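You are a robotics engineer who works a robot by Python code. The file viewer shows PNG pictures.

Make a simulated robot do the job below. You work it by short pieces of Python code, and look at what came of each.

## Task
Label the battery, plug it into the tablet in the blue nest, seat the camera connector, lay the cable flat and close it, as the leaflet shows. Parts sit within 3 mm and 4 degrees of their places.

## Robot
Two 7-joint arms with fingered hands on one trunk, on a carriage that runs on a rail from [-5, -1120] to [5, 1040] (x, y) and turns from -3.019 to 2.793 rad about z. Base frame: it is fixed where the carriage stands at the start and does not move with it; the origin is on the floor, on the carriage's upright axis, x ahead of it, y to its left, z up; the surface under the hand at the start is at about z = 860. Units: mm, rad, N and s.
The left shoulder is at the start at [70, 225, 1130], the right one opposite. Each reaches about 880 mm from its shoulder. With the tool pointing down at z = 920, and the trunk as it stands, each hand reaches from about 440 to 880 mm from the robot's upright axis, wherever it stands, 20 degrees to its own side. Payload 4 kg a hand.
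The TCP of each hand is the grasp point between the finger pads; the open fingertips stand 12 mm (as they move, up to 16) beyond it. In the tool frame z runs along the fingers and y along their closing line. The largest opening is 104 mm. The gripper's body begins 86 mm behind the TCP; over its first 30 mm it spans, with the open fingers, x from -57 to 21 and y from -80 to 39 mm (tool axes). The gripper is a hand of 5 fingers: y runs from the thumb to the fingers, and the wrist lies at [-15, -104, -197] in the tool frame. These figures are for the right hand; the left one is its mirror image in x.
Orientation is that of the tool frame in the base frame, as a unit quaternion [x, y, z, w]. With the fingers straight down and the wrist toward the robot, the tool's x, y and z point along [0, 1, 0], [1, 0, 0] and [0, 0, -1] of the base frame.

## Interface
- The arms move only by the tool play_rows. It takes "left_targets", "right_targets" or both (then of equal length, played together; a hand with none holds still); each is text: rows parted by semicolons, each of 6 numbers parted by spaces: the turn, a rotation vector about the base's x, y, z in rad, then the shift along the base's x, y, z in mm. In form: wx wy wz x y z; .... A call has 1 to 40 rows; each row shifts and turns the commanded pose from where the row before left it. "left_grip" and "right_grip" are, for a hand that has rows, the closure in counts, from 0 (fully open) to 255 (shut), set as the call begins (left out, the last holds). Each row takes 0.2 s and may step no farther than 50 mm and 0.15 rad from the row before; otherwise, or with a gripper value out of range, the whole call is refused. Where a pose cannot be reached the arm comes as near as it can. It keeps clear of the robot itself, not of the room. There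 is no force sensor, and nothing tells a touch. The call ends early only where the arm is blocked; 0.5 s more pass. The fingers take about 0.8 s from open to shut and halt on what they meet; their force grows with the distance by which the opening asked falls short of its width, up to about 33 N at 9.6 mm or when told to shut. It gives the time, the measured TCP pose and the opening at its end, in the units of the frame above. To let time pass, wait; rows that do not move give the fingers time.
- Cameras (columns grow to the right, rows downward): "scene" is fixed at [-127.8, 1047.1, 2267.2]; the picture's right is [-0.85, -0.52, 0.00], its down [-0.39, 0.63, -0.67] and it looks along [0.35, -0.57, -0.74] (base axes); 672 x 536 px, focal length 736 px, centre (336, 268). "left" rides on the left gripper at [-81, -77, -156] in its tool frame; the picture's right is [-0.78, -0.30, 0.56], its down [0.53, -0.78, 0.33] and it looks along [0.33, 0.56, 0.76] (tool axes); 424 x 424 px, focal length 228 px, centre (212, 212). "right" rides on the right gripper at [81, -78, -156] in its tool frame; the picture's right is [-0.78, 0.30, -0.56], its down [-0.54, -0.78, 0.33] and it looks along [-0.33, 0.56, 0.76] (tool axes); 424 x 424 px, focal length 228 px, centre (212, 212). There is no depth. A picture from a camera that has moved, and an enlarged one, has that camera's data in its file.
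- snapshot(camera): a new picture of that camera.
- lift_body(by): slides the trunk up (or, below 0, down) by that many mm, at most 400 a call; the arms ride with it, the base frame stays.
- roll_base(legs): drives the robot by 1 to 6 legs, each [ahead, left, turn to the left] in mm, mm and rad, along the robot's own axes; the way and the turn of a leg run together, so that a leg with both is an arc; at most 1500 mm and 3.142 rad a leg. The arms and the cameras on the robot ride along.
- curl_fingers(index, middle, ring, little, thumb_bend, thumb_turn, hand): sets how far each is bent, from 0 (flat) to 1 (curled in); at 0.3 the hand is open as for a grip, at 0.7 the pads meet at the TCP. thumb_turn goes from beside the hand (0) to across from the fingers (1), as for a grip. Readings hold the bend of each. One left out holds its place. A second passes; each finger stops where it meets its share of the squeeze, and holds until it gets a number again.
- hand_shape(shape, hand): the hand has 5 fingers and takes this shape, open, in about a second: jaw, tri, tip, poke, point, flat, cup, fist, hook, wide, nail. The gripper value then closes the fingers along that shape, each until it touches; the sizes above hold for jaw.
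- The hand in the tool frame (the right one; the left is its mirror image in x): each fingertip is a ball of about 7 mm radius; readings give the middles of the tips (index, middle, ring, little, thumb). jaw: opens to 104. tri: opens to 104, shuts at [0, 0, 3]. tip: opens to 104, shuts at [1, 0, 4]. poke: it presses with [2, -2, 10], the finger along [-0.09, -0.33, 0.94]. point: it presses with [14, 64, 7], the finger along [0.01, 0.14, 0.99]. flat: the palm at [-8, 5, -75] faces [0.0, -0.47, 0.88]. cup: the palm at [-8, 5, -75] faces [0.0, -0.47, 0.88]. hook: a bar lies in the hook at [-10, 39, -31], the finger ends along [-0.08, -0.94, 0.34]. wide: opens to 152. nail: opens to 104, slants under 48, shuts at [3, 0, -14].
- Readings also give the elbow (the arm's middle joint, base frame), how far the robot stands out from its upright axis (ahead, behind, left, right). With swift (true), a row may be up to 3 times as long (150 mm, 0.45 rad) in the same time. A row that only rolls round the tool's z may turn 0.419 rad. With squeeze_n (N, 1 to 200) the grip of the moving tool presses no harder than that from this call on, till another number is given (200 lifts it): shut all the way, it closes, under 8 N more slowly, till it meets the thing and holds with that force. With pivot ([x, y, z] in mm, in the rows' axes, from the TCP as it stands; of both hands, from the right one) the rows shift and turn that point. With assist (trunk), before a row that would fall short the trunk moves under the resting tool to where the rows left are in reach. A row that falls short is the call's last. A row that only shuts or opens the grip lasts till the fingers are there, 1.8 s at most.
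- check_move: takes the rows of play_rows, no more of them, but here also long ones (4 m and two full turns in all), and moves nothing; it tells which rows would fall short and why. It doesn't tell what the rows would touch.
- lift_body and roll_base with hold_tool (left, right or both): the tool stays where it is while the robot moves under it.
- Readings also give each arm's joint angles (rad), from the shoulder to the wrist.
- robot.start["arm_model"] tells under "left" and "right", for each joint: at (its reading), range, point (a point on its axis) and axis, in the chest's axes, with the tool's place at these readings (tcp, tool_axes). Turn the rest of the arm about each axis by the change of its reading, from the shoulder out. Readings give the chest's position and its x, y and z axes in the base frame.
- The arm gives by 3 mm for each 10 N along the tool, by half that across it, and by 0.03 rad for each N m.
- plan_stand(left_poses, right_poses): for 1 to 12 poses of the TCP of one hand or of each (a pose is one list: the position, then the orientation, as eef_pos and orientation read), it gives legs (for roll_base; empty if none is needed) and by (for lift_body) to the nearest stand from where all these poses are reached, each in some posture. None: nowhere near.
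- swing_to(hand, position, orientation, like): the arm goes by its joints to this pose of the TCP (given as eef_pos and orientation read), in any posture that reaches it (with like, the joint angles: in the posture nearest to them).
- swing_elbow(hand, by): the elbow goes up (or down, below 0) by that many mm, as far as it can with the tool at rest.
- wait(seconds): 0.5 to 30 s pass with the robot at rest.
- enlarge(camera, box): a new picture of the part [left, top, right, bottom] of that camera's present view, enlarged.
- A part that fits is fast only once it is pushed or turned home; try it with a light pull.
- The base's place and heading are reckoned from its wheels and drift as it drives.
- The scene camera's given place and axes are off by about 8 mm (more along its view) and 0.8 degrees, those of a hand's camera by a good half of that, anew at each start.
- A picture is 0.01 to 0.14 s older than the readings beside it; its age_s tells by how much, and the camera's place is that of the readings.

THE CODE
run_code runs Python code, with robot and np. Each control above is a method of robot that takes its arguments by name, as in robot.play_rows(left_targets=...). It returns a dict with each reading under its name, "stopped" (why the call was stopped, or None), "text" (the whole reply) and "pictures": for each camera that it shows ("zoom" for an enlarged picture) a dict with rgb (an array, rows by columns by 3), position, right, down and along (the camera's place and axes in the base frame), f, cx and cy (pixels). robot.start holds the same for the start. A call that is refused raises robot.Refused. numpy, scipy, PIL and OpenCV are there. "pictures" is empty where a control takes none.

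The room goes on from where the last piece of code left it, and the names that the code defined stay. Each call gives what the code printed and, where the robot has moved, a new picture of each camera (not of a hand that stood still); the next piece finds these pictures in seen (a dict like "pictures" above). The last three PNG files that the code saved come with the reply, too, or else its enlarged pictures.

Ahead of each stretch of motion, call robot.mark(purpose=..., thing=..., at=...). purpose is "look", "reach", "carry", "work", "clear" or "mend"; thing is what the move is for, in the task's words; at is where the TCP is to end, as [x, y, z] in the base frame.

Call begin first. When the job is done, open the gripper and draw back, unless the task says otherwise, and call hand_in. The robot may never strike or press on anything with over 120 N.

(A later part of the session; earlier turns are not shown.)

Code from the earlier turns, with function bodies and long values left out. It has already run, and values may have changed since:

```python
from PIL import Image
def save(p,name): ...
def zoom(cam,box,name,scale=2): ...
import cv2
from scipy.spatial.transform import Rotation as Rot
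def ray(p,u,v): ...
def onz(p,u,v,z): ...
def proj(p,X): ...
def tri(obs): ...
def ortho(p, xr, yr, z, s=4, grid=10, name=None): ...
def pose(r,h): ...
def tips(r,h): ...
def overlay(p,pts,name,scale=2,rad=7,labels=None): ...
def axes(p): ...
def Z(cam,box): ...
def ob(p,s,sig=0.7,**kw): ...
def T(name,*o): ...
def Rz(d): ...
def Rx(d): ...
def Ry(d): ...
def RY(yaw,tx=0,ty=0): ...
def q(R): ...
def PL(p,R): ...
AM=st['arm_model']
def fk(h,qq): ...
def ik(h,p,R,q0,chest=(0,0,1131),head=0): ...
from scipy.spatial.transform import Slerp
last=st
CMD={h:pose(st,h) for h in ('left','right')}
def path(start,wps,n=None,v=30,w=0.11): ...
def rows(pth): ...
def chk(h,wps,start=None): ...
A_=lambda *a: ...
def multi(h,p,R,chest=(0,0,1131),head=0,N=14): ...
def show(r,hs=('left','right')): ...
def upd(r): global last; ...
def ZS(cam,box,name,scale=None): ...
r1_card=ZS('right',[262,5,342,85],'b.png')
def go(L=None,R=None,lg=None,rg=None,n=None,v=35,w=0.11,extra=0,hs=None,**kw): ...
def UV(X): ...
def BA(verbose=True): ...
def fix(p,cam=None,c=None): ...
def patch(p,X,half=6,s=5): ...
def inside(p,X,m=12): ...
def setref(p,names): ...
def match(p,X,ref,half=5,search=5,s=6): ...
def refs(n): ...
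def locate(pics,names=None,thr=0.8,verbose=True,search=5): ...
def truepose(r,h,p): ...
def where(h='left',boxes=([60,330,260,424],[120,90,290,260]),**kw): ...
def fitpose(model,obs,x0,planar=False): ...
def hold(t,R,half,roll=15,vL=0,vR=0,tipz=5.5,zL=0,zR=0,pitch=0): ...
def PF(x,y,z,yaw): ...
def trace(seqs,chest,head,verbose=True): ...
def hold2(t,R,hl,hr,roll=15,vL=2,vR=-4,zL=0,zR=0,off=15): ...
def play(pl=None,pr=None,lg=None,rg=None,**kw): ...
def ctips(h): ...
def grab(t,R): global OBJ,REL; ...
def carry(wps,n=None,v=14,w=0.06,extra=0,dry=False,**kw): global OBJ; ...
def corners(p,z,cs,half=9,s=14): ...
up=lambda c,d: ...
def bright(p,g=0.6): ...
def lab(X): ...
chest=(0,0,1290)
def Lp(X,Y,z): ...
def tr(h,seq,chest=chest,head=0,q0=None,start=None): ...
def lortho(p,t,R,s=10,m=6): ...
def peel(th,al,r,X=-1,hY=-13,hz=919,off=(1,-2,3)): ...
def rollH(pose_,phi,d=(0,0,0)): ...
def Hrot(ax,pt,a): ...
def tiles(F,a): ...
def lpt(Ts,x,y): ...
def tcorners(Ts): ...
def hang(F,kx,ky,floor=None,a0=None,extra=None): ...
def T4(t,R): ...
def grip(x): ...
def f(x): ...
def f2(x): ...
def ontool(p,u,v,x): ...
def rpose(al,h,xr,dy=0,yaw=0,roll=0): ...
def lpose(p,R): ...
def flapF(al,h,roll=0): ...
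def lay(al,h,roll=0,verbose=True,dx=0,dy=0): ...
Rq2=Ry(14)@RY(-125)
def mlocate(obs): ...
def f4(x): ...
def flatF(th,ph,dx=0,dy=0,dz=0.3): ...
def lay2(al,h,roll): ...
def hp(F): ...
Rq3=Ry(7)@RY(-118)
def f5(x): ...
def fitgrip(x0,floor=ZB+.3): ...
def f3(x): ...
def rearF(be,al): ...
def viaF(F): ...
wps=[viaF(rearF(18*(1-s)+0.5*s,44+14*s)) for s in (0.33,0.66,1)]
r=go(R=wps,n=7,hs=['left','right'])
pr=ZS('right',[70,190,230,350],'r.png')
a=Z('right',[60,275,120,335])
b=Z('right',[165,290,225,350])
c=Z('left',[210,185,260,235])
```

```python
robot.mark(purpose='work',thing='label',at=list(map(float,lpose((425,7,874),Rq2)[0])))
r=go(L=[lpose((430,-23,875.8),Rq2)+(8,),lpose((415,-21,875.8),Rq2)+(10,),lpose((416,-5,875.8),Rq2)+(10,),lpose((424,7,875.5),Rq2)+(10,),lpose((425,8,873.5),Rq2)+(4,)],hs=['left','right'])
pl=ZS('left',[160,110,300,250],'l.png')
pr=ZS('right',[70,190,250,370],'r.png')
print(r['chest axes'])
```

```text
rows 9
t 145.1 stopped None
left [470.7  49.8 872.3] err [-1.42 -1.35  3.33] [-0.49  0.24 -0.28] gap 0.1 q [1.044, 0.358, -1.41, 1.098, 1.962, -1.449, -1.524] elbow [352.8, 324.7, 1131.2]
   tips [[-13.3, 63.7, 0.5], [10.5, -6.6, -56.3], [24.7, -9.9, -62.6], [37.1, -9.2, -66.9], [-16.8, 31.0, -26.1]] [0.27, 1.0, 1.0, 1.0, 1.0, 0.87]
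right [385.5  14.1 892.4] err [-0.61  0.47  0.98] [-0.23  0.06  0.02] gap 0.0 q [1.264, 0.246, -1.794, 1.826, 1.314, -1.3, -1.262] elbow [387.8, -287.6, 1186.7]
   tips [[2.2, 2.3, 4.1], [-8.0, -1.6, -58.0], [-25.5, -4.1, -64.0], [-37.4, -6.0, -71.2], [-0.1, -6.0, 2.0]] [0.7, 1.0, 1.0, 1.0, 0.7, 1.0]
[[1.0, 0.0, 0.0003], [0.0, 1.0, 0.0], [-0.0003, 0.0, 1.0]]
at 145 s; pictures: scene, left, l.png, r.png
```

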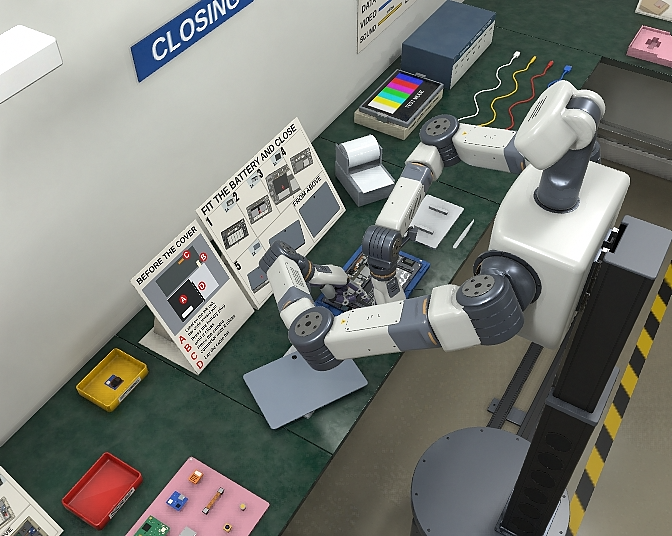

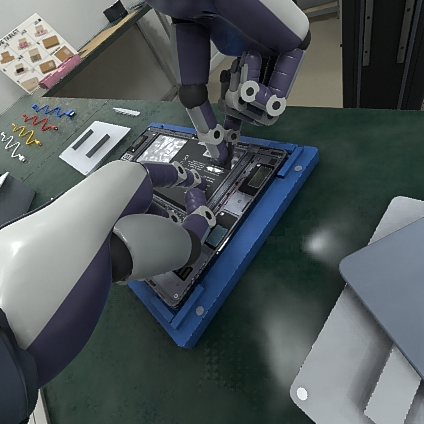

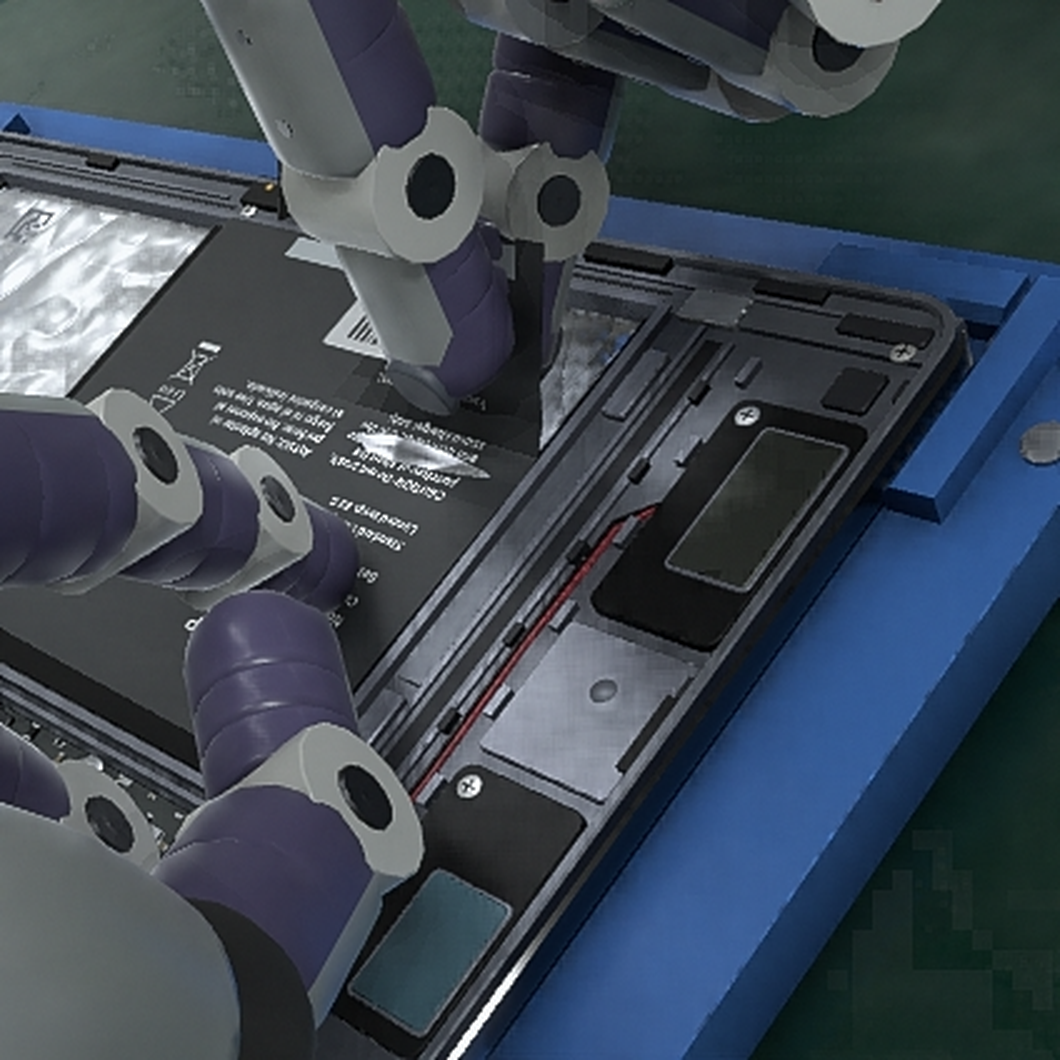

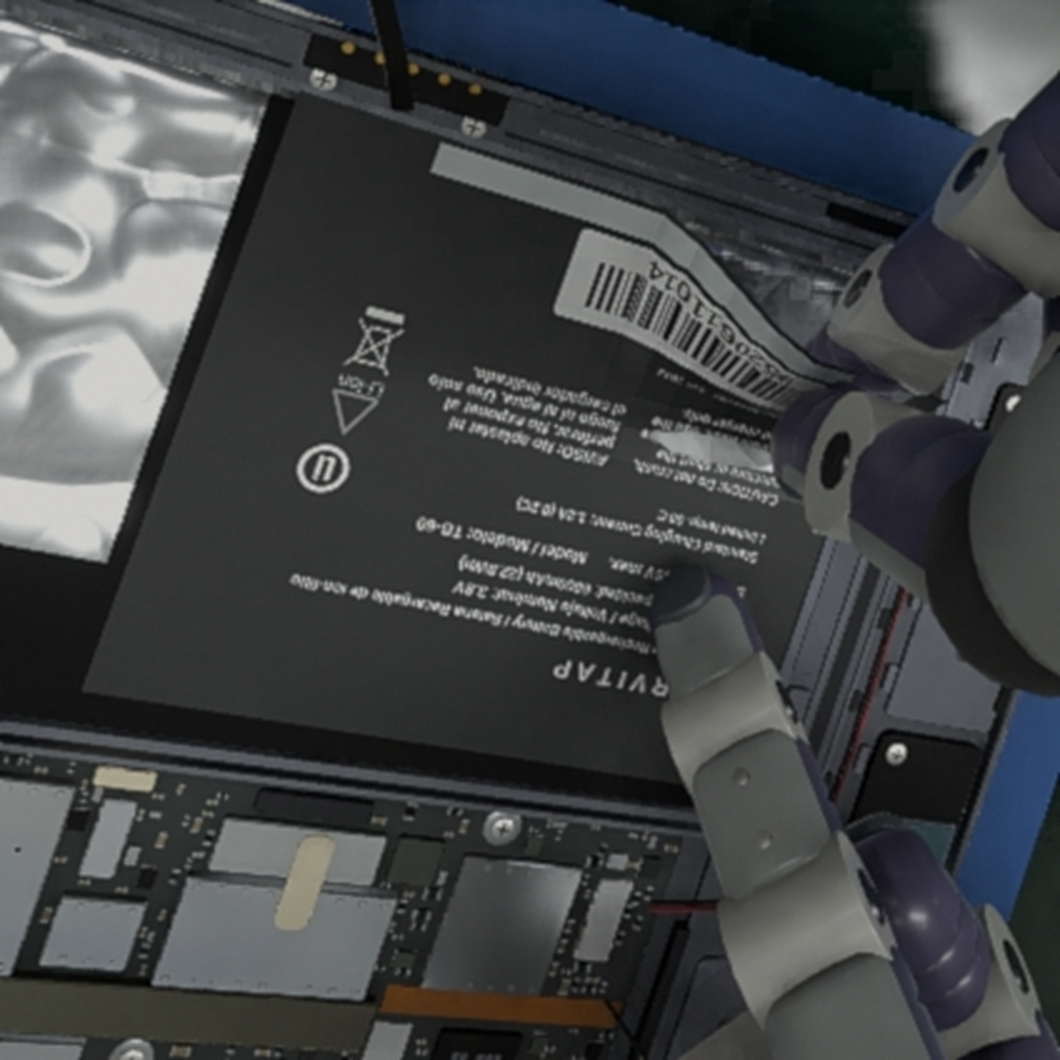

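```python
a=Z('right',[60,275,120,335]); b=Z('right',[100,190,160,250]); c=Z('right',[140,285,200,345])
for p,nm in ((a,'a.png'),(b,'b.png'),(c,'c.png')):
    im=Image.fromarray(bright(p,0.5)['rgb']); im.resize((im.width*2,im.height*2),Image.LANCZOS).save(nm)
```

```text
at 145 s; pictures: a.png, b.png, c.png
```

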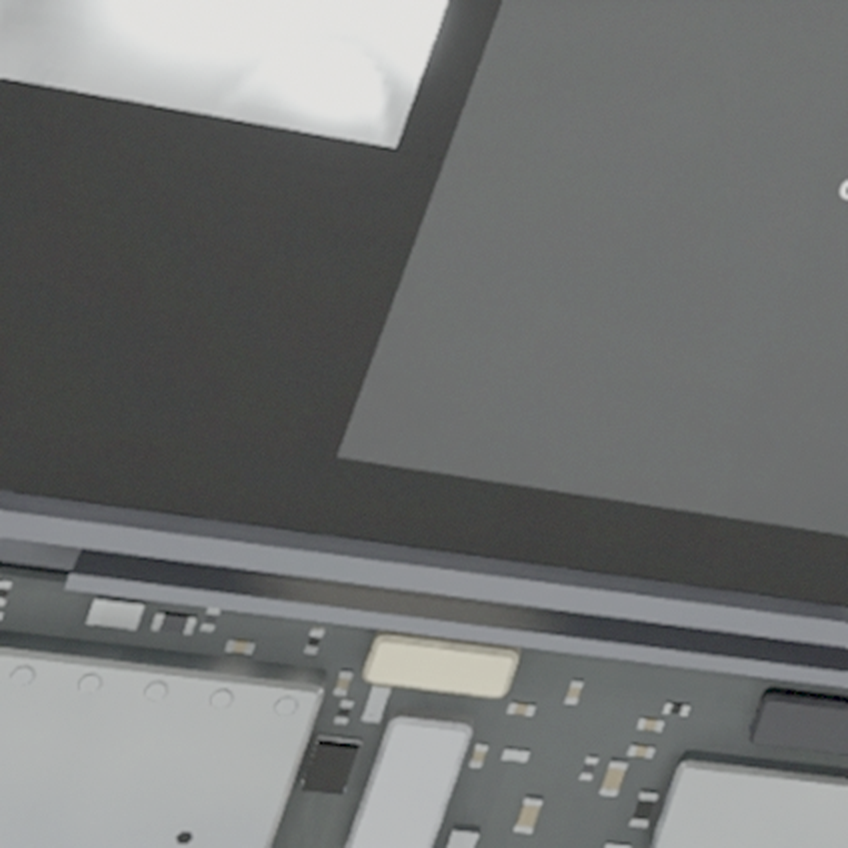

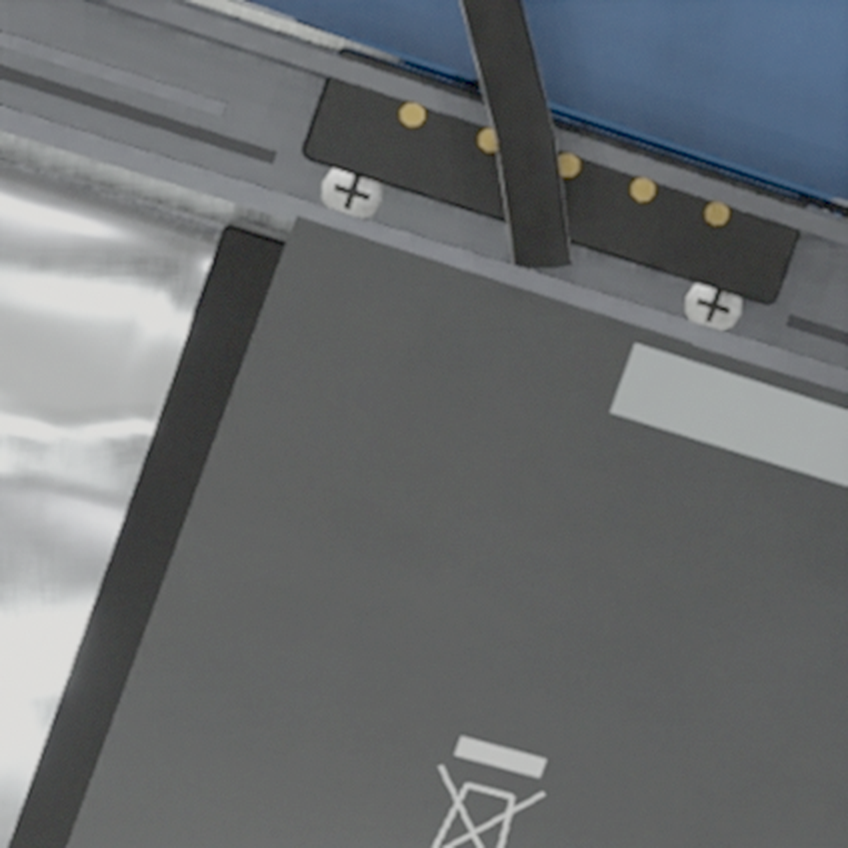

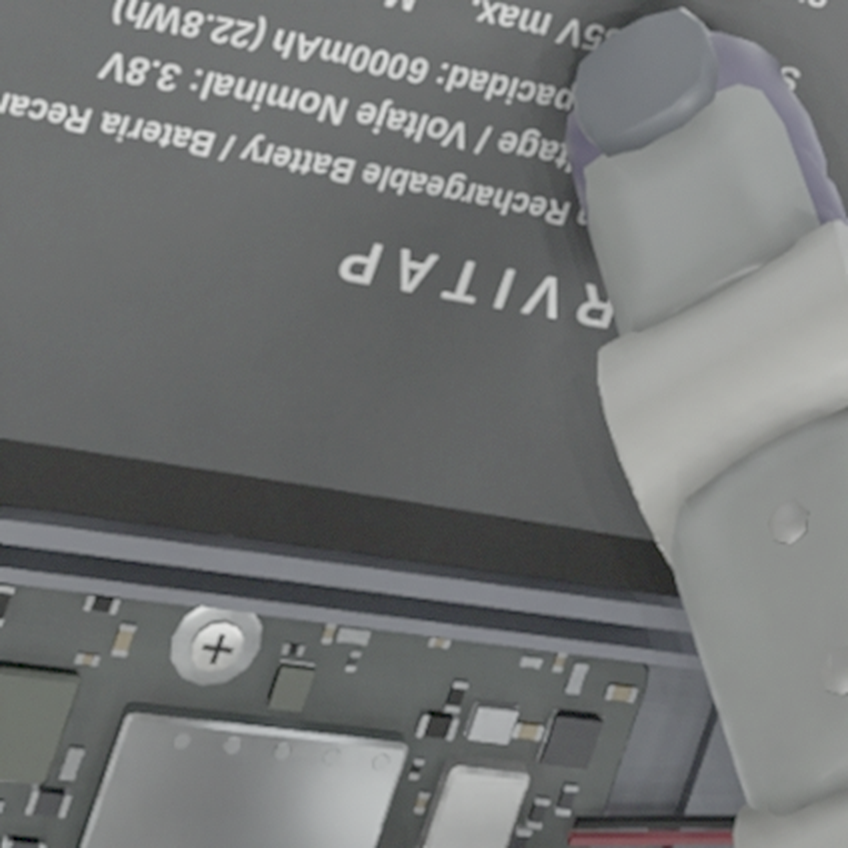

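```python
src=np.float32([(237,486),(634,303),(703,730),(263,909)])/3
s=10; dst=np.float32([(50,50+810),(50,50),(50+1660,50),(50+1660,50+810)])
Hh=cv2.getPerspectiveTransform(src-0.5,dst); w=cv2.warpPerspective(r1_card['rgb'],Hh,(1760,910),flags=cv2.INTER_CUBIC)
Image.fromarray(w).save('card.png')
g=w.astype(float).mean(2)
col=g[:,700:850].mean(1); print(np.round(col[20:100:3]),np.round(col[810:890:3]))
col=g[:,1200:1350].mean(1); print(np.round(col[20:100:3]),np.round(col[810:890:3]))
```

```text
[ 94.  94.  94.  94.  94.  94.  93.  95. 102. 115. 131. 146. 152. 150. 140. 122.  94.  64.  41.  32.  32.  35.  36.  35.  35.  35.  35.] [ 36.  36.  35.  35.  35.  35.  35.  34.  32.  32.  38.  58.  87. 117. 138. 145. 136. 119. 106. 100.  99. 101. 102. 102. 102. 101. 102.]
[ 97.  97.  97.  97.  97.  96.  95.  97. 103. 115. 132. 146. 152. 153. 152. 151. 151. 151. 151. 151. 151. 151. 151. 151. 151. 151. 152.] [156. 155. 156. 156. 156. 156. 156. 156. 156. 156. 157. 157. 157. 157. 155. 148. 133. 116. 103.  98.  99. 100. 101. 101. 101. 101. 101.]
at 145 s; pictures: card.png
```

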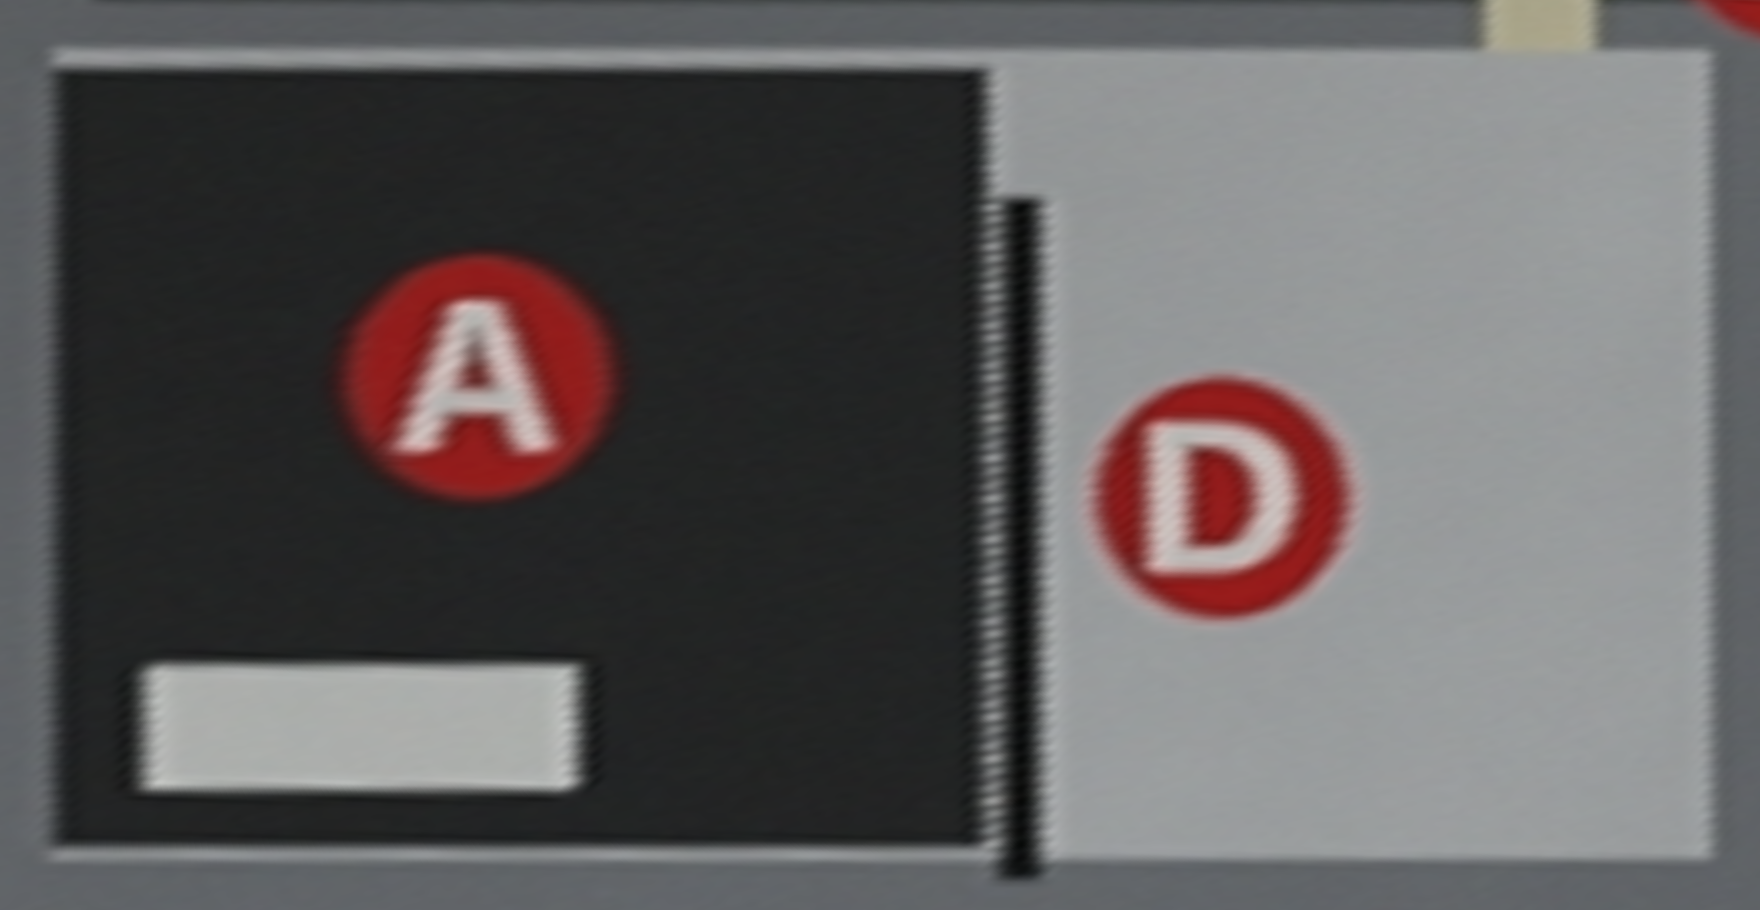

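```python
tgt=up(CMD['right'],(-3,22,3))
robot.mark(purpose='clear',thing='label',at=list(map(float,tgt[0])))
r=upd(robot.curl_fingers(thumb_bend=0.63,hand='right')); show(r,['right'])
r=go(R=[up(CMD['right'],(-0.8,8,1))+(4,),tgt+(6,)],hs=['left','right'])
pl=ZS('left',[160,110,300,250],'l.png')
pr=ZS('right',[40,190,250,400],'r.png')
print(r['chest axes'])
```

```text
t 146.0 stopped None
right [385.3  14.  892.5] err [-0.81  0.37  1.08] [-0.23  0.06  0.02] gap 4.4 q [1.264, 0.246, -1.794, 1.826, 1.314, -1.3, -1.262] elbow [387.8, -287.6, 1186.7]
   tips [[2.0, 2.7, 3.9], [-8.0, -1.6, -58.0], [-25.5, -4.1, -64.0], [-35.5, -5.3, -69.7], [0.0, -16.6, 2.6]] [0.7, 1.0, 1.0, 1.0, 0.62, 1.0]
rows 7
t 147.9 stopped None
left [470.8  49.3 872.5] err [-1.32 -1.85  3.53] [-0.47  0.35 -0.39] gap 0.2 q [1.044, 0.356, -1.408, 1.093, 1.965, -1.452, -1.527] elbow [353.0, 325.2, 1129.8]
   tips [[-14.3, 62.5, 0.4], [10.5, -6.6, -56.3], [24.7, -9.9, -62.6], [37.1, -9.2, -66.9], [-16.8, 31.0, -26.1]] [0.29, 1.0, 1.0, 1.0, 1.0, 0.87]
right [381.6  37.  895.2] err [-1.51  1.37  0.78] [-0.19 -0.01  0.13] gap 3.8 q [1.258, 0.18, -1.784, 1.782, 1.321, -1.314, -1.241] elbow [390.1, -265.7, 1183.3]
   tips [[2.3, 1.6, 3.9], [-8.0, -1.6, -58.0], [-25.5, -4.1, -64.0], [-35.5, -5.3, -69.7], [-1.5, -16.7, 3.3]] [0.7, 1.0, 1.0, 1.0, 0.63, 1.0]
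[[1.0, 0.0002, 0.0004], [-0.0002, 1.0, 0.0008], [-0.0004, -0.0008, 1.0]]
at 148 s; pictures: scene, right, l.png, r.png
```

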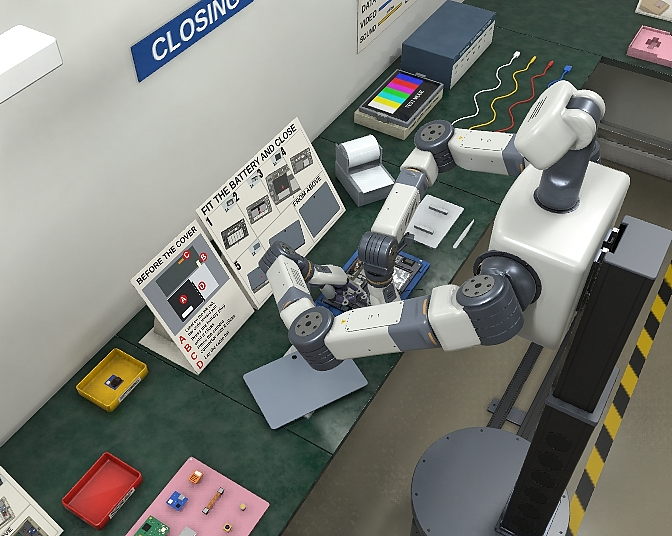

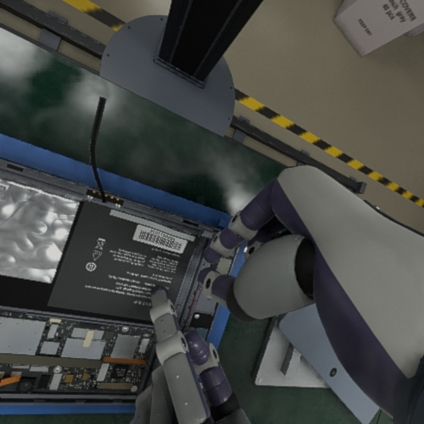

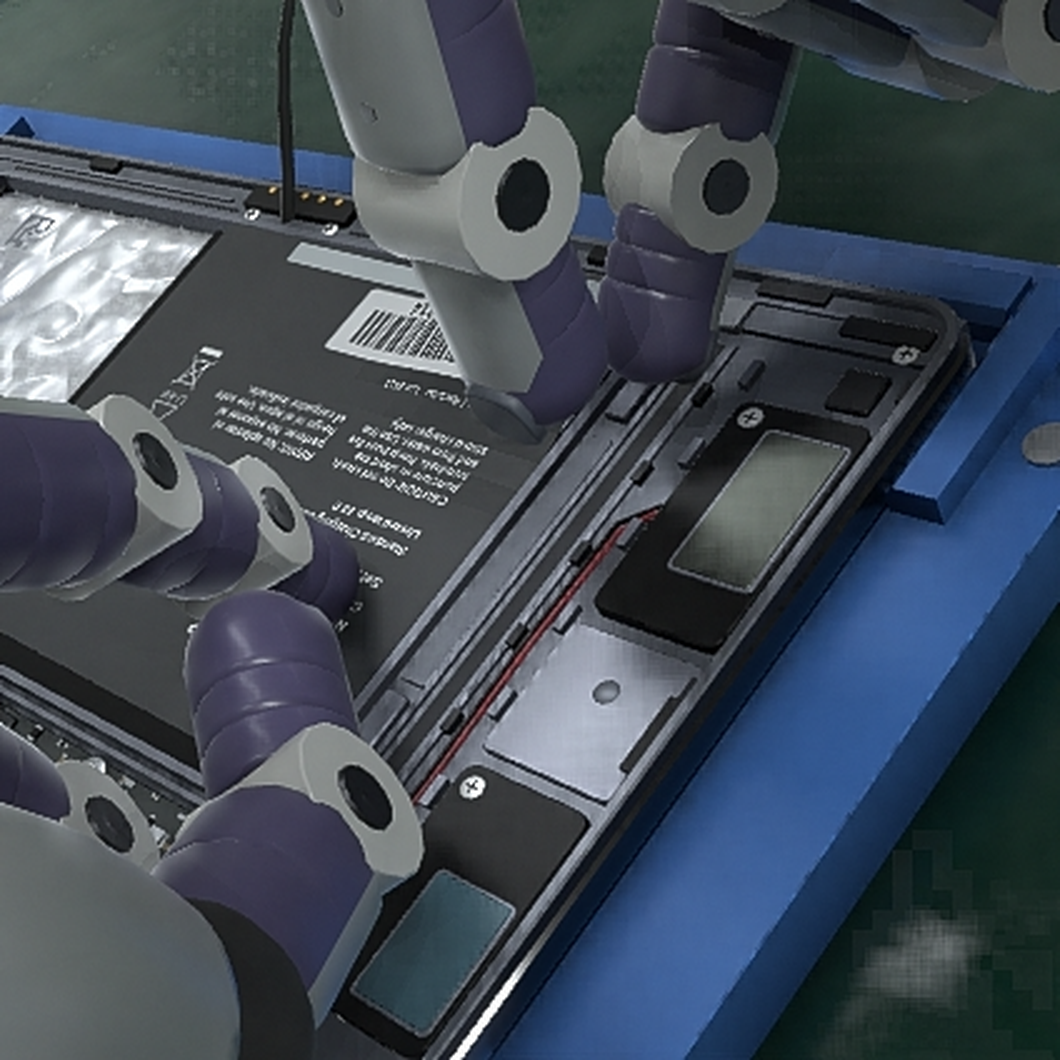

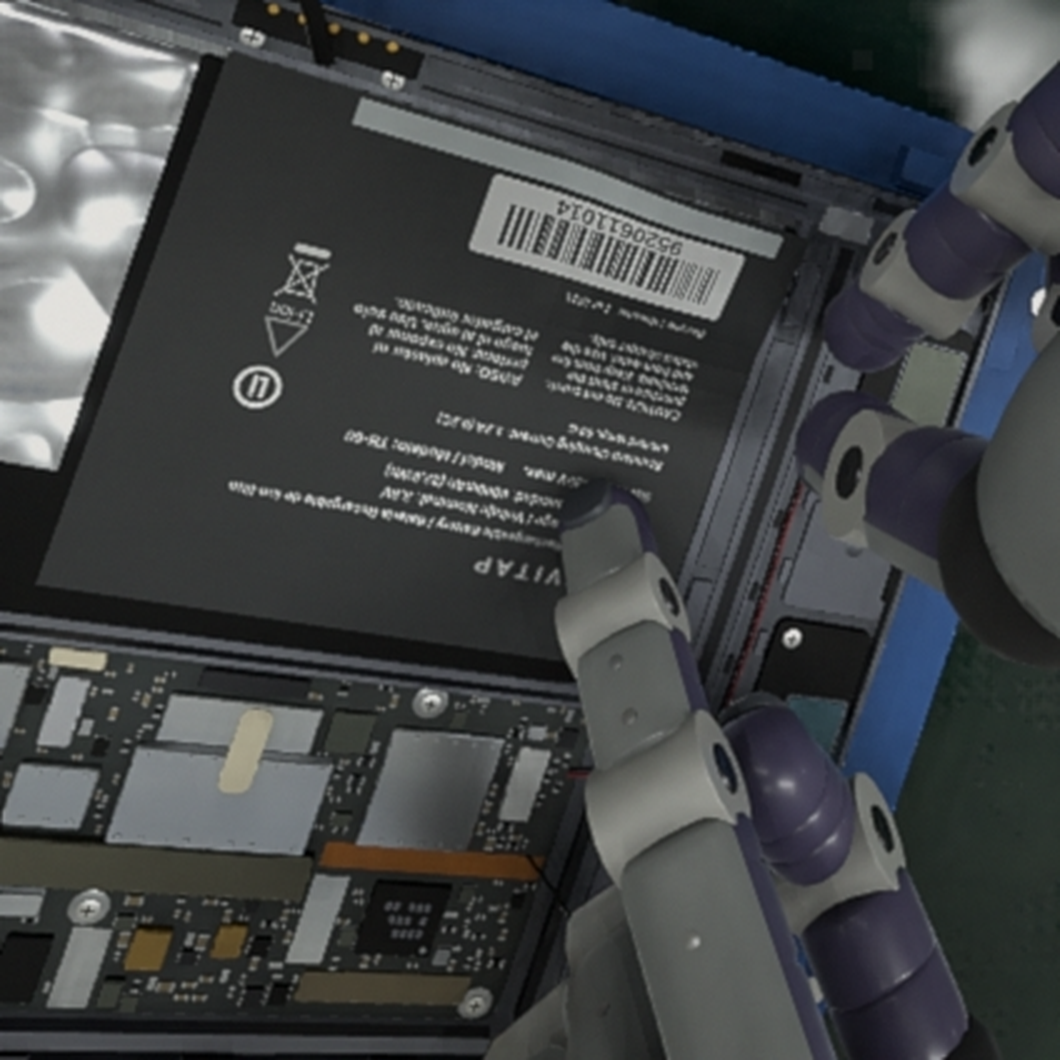

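```python
ca=ZS('right',[40,80,180,220],'a.png'); cb=ZS('left',[140,30,260,150],'b.png'); cs=ZS('scene',[380,255,440,303],'s.png')
```

```text
at 148 s; pictures: a.png, b.png, s.png
```

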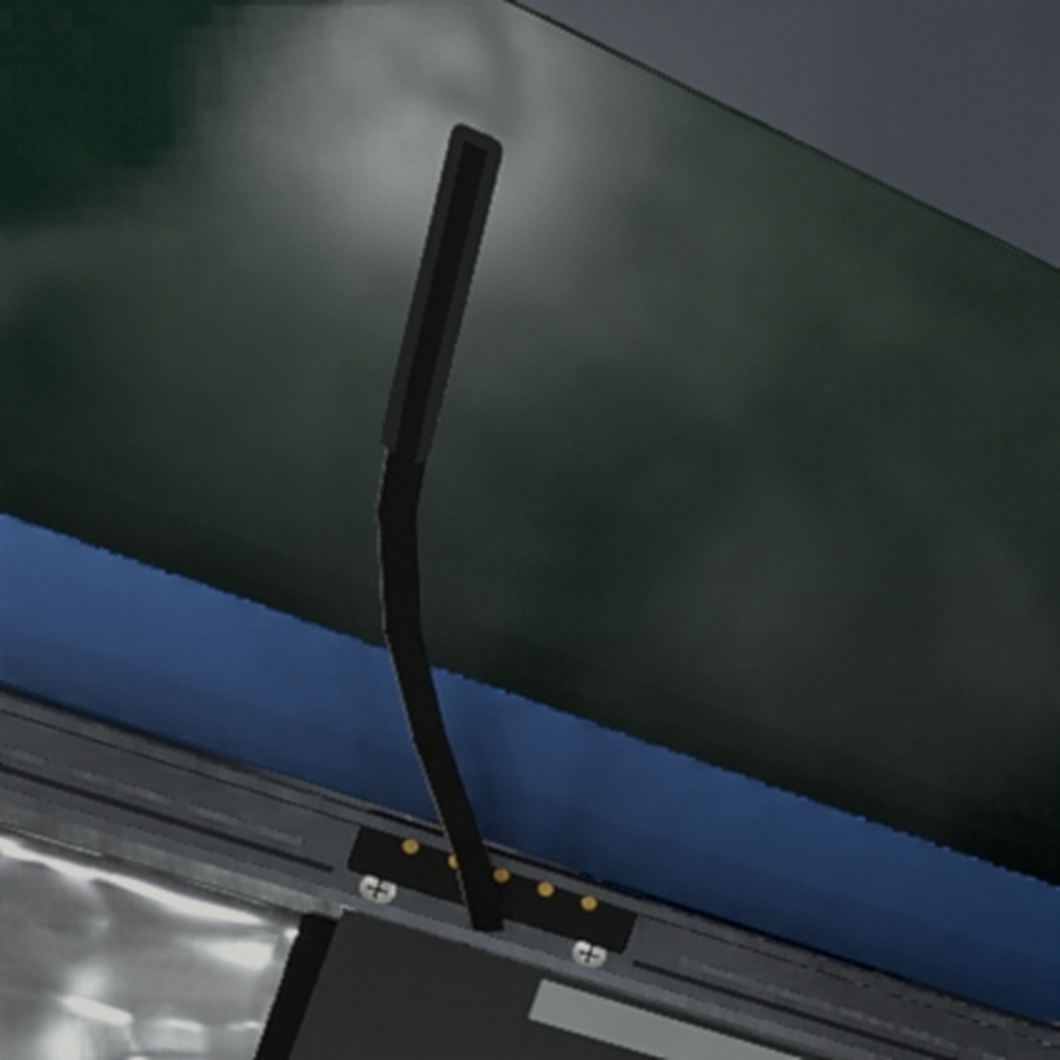

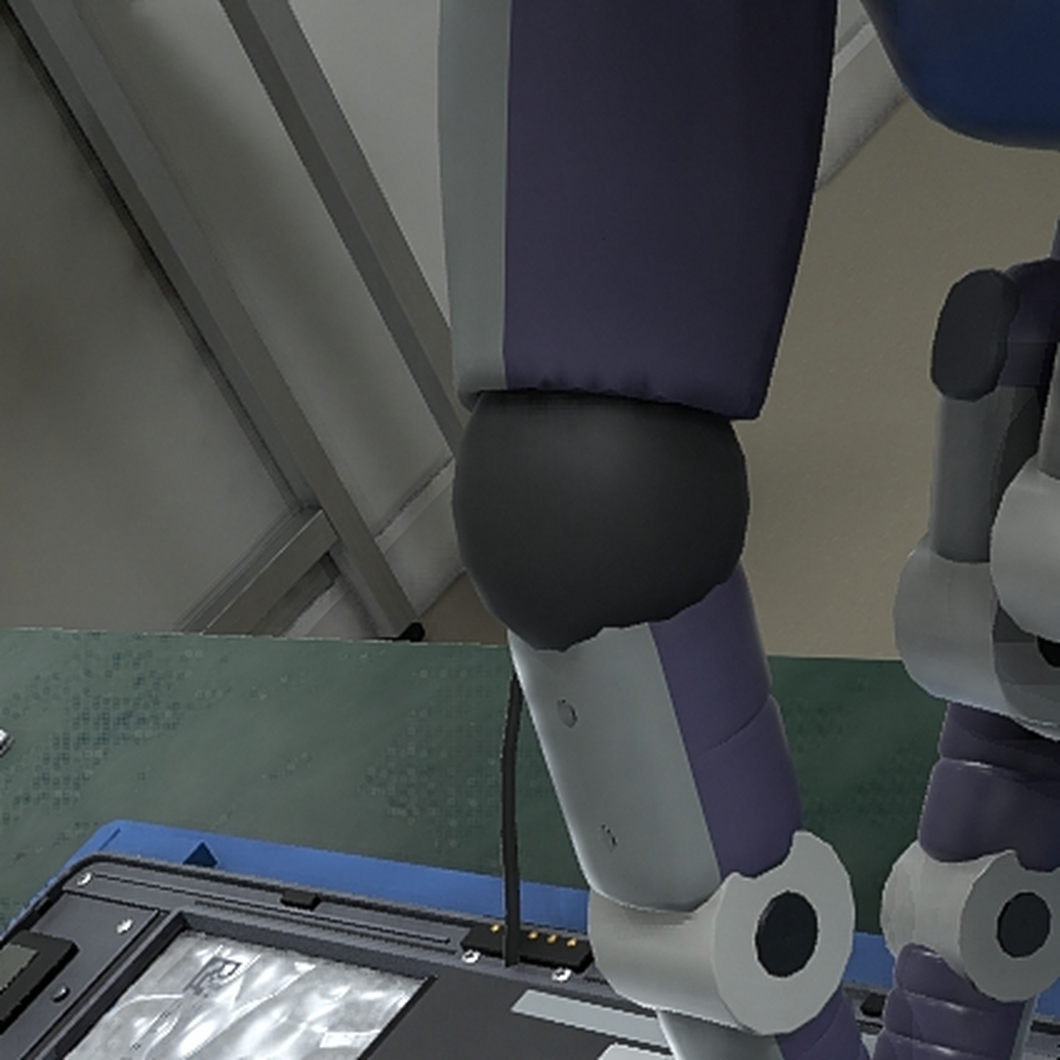

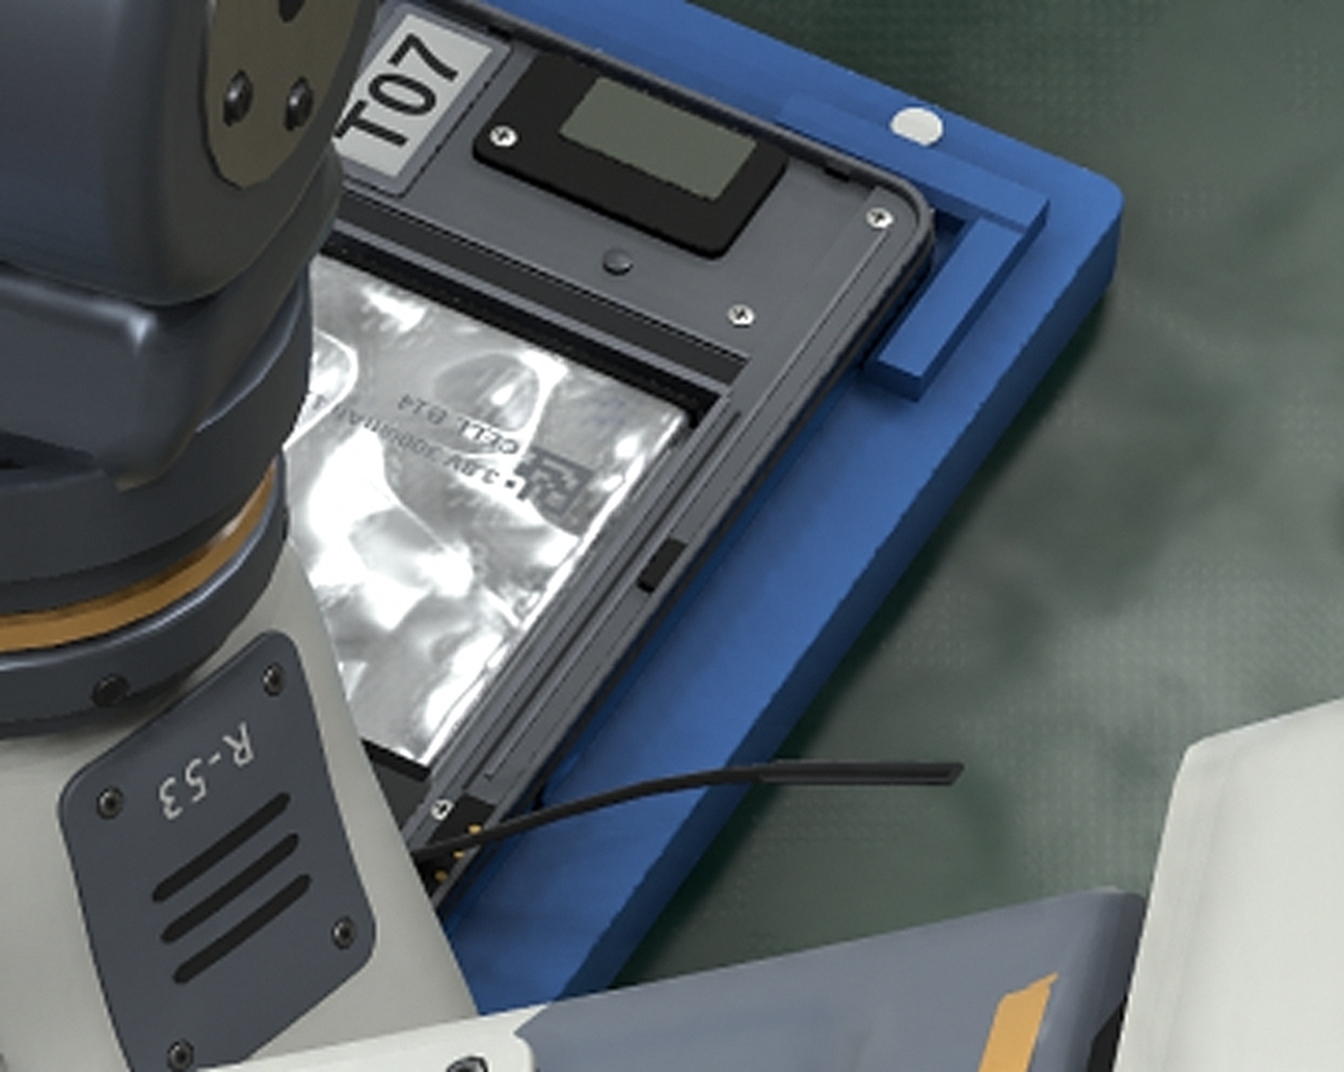

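```python
mlocate([(ca,2.5,{'scrI':(377,888),'scrH':(589,953)}),(pr,2.5,{'scrG':(429,702),'scrM':(88,908),'scrFL':(475,1002)})])
T('tip',(ca,2.5,479,133),(cs,2,958,773)); T('sleeve',(ca,2.5,405,453),(cs,2,768,773)); T('base',(ca,2.5,488,929),(cb,2.5,512,963))
PTR=A_(13.6,62.2,7.0)
def rpose(p,R): return (np.array(p,float)-R@PTR,R)
def Rside(yaw,sl): return Rz(yaw-180)@Rx(90-sl)@RY(180)
print(Rside(180,40).round(2), last['chest position'], chest)
for yaw,sl in [(180,40),(165,40),(150,40),(165,50),(150,50)]:
    Rc=Rside(yaw,sl); print(yaw,sl)
    tr('right',[rpose((322,-95,915),Rc),rpose((322,-61,884),Rc),rpose((365,-61,915),Rc),rpose((415,-68,880),Rc)],chest=A_(*last['chest position']))
```

```text
[0.06 0.1  0.14] [-0.95 -0.31  1.73] [ 0.2 -0.1 -0.6  0.2  0.6 -0.1  0.3 -0.3 -0.6  0.4  0.2  0.3  0.4 -0.7 -0.2  1.2]
tip [308.78 -69.18 912.18] [0.2 0.2]
sleeve [331.03 -69.19 899.04] [0.13 0.13]
base [367.69 -53.41 880.43] [0.31 0.31]
[[-0.   -1.    0.  ]
 [-0.64  0.    0.77]
 [-0.77  0.   -0.64]] [-0.9, -1.1, 1292.6] (0, 0, 1290)
180 40
   r [ 0.67  0.72 -0.98  1.66  1.97 -1.58 -2.72] 0.0 0.28 [ 243. -438. 1091.]
   r [ 0.65  0.62 -1.01  1.59  1.9  -1.54 -2.73] 0.0 0.27 [ 250. -411. 1071.]
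   r [ 0.78  0.58 -1.04  1.48  1.97 -1.6  -2.73] 0.0 0.27 [ 282. -399. 1091.]
   r [ 0.84  0.46 -1.06  1.16  1.94 -1.67 -2.91] 0.0 0.1 [ 308. -363. 1091.]
165 40
   r [ 0.43  0.79 -0.74  1.8   1.89 -1.45 -2.57] 0.0 0.43 [ 187. -459. 1073.]
   r [ 0.43  0.7  -0.8   1.74  1.81 -1.4  -2.58] 0.0 0.42 [ 194. -434. 1054.]
   r [ 0.58  0.67 -0.83  1.65  1.88 -1.45 -2.56] 0.0 0.42 [ 231. -426. 1069.]
   r [ 0.65  0.56 -0.85  1.36  1.86 -1.52 -2.71] 0.0 0.29 [ 259. -395. 1066.]
150 40
   r [ 0.17  0.82 -0.49  1.95  1.79 -1.3  -2.43] 0.0 0.46 [ 126. -469. 1061.]
   r [ 0.19  0.75 -0.6   1.9   1.71 -1.24 -2.43] 0.0 0.57 [ 135. -449. 1043.]
   r [ 0.35  0.73 -0.63  1.83  1.76 -1.29 -2.39] 0.0 0.57 [ 175. -443. 1053.]
   r [ 0.44  0.63 -0.66  1.56  1.76 -1.36 -2.53] 0.0 0.47 [ 204. -416. 1044.]
165 50
   r [ 0.65  0.83 -0.99  1.82  1.88 -1.39 -2.4 ] 0.0 0.57 [ 224. -466. 1107.]
   r [ 0.63  0.73 -1.04  1.76  1.81 -1.34 -2.4 ] 0.0 0.6 [ 234. -441. 1086.]
   r [ 0.76  0.69 -1.05  1.66  1.88 -1.41 -2.4 ] 0.0 0.6 [ 265. -430. 1102.]
   r [ 0.8   0.58 -1.05  1.38  1.87 -1.47 -2.56] 0.0 0.45 [ 286. -399. 1095.]
150 50
   r [ 0.42  0.91 -0.78  1.96  1.79 -1.24 -2.23] 0.0 0.48 [ 172. -486. 1098.]
   r [ 0.43  0.82 -0.87  1.91  1.7  -1.19 -2.22] 0.0 0.55 [ 183. -463. 1076.]
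   r [ 0.58  0.78 -0.88  1.82  1.77 -1.25 -2.2 ] 0.0 0.61 [ 217. -455. 1088.]
   r [ 0.62  0.67 -0.88  1.56  1.78 -1.32 -2.35] 0.0 0.65 [ 240. -426. 1076.]
at 148 s; pictures: none, as the robot has not moved
```

```python
CH=A_(*last['chest position'])
def rball(p,R): return (np.array(p,float)-R@A_(13.6,62.2,0),R)
Rc=Rside(165,45)
Rpl=RY(-110)
tr('left',[lpose((384,6,876),Rq3),lpose((384,-50,876),Rq3),lpose((436,-52,876),Rpl),lpose((466,-119.5,880),Rpl),lpose((501,-83,878),Rpl)],chest=CH)
pre=rball((319,-96,912),Rc); print(pre[0])
mid=Slerp([0,1],Rot.from_matrix([CMD['right'][1],Rc]))
wR=[(CMD['right'][0]+A_(-8,-2,35),CMD['right'][1]),(A_(372,-30,955),mid(0.5).as_matrix()),pre]
tr('right',wR,chest=CH); r=robot.check_move(right_targets=rows(path(CMD['right'],wR))); print(r['text'])
print(np.array(AM['left']['range']).T)
```

```text
l [ 0.94  0.55 -1.34  1.53  1.75 -1.25 -1.24] 0.0 0.57 [ 313.  386. 1119.]
   l [ 0.95  0.42 -1.35  1.47  1.71 -1.23 -1.17] 0.0 0.75 [ 330.  344. 1110.]
   l [ 0.95  0.44 -1.3   1.48  1.58 -1.15 -1.08] 0.0 0.78 [ 329.  350. 1112.]
   l [ 1.01  0.22 -1.32  1.24  1.59 -1.15 -1.09] 0.0 0.63 [ 356.  280. 1119.]
   l [ 1.03  0.24 -1.28  1.13  1.65 -1.2  -1.23] 0.0 0.63 [ 359.  287. 1126.]
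[ 381.57 -102.81  921.62]
   r [ 1.32  0.2  -1.75  1.86  1.37 -1.35 -1.2 ] 0.0 0.59 [ 395. -273. 1205.]
   r [ 1.1   0.67 -1.47  2.06  1.55 -1.19 -1.72] 0.0 0.46 [ 320. -421. 1169.]
   r [ 0.52  0.8  -0.86  1.81  1.87 -1.41 -2.49] 0.0 0.46 [ 204. -461. 1086.]
every row is in reach
right fingertips at the last pose, as now bent (base frame): [[380.0, -101.0, 918.0], [375.0, -137.0, 969.0], [378.0, -131.0, 986.0], [381.0, -127.0, 997.0], [399.0, -104.0, 921.0]]
[[-1.15 -0.4  -2.57  0.03 -2.86 -2.01 -3.  ]
 [ 2.97  2.57  2.57  2.51  2.86  2.01  3.  ]]
at 148 s; pictures: scene
```

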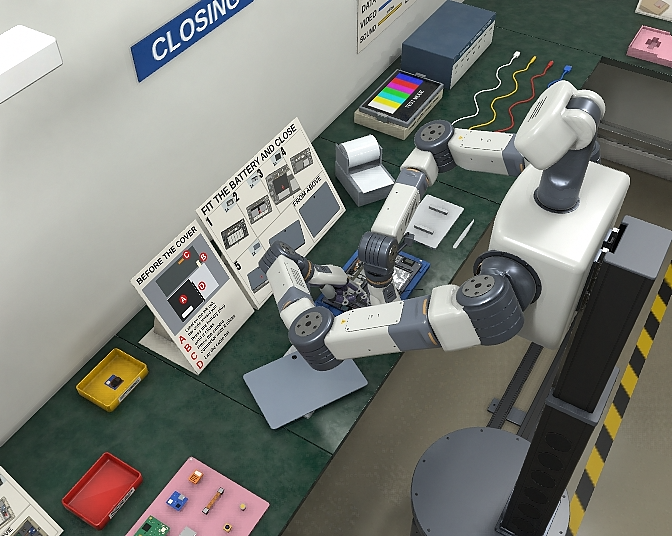

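```python
pR=path(CMD['right'],wR,v=35,w=0.12)
zr=875.6
wl=[lpose((420,7,zr),Rq2)+(8,),lpose((400,6,zr),Rq2)+(14,),lpose((384,5,zr),Rq2)+(10,),lpose((383,-23,zr),Rq2)+(14,),lpose((385,-50,zr),Rq2)+(14,),lpose((410,-52,zr),Rq2)+(14,),lpose((436,-52,zr),Rq2)+(14,),lpose((440,-55,886),Rq2)+(10,),lpose((460,-108,903),Rpl)+(25,)]
pL=path(CMD['left'],wl); print(len(pR),len(pL))
pL=[pL[0]]*5+pL
robot.mark(purpose='work',thing='label',at=list(map(float,wl[-3][0])))
r=play(pL,pR)
print(r['chest axes'])
```

```text
12 19
t 153.0 stopped None
left [494.9 -55.6 908.7] err [ 0.85 -1.4  -1.3 ] [ 0.15  0.21 -0.04] gap 96.1 q [1.136, 0.293, -1.471, 1.34, 1.726, -1.068, -1.047] elbow [368.6, 306.2, 1156.3]
   tips [[-12.3, 62.2, 0.4], [10.5, -6.6, -56.3], [24.7, -9.9, -62.6], [37.1, -9.2, -66.9], [-16.8, 31.0, -26.1]] [0.29, 1.0, 1.0, 1.0, 1.0, 0.87]
right [ 381.9 -101.8  920.6] err [ 0.33  1.01 -1.02] [ 0.08 -0.31  0.01] gap 3.8 q [0.93, 0.932, -1.419, 1.813, 2.133, -1.131, -2.627] elbow [246.0, -486.6, 1161.8]
   tips [[2.3, 1.6, 3.9], [-8.0, -1.6, -58.0], [-25.5, -4.1, -64.0], [-35.5, -5.3, -69.7], [-1.5, -16.7, 3.3]] [0.7, 1.0, 1.0, 1.0, 0.64, 1.0]
[[1.0, 0.0, 0.0], [0.0, 1.0, 0.0001], [0.0, -0.0001, 1.0]]
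at 153 s; pictures: scene, right, left
```

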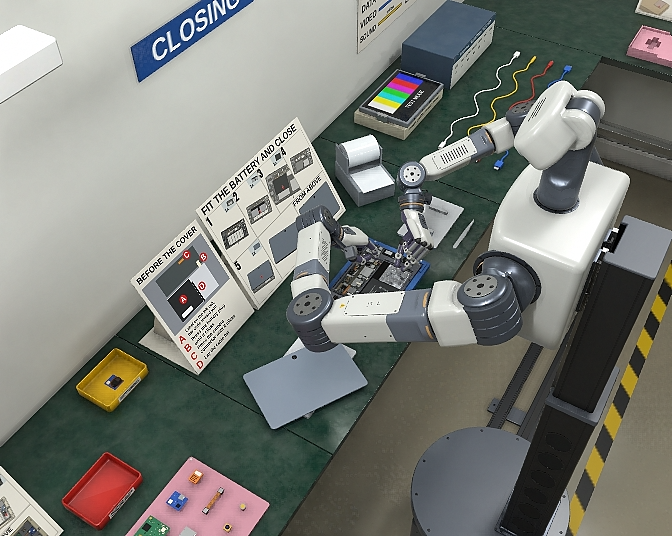

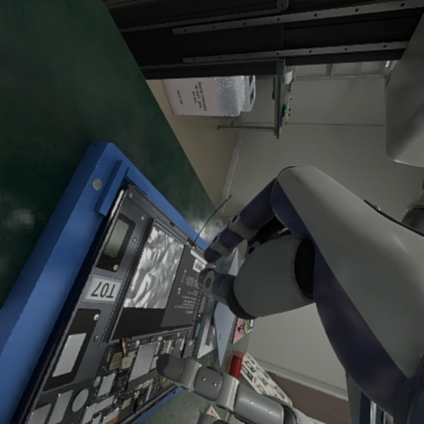

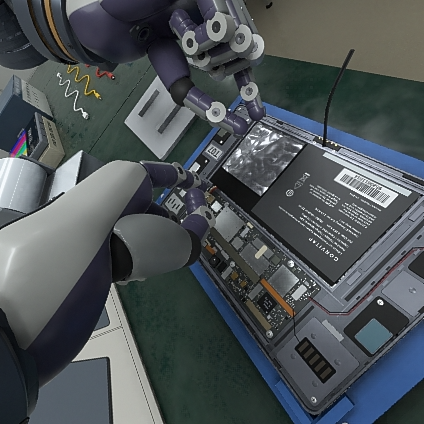

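```python
pl=ZS('left',[240,130,424,314],'l.png'); pr=ZS('right',[95,320,195,420],'r.png'); 
p0=robot.snapshot(camera='scene')['pictures']['scene']; p0['cam']='scene'; uv=proj(fix(p0),A_(475,-105,880)); print(uv)
ps=ZS('scene',[uv[0]-25,uv[1]-20,uv[0]+25,uv[1]+20],'s.png')
```

```text
[370.28 263.95]
at 153 s; pictures: l.png, r.png, s.png
```

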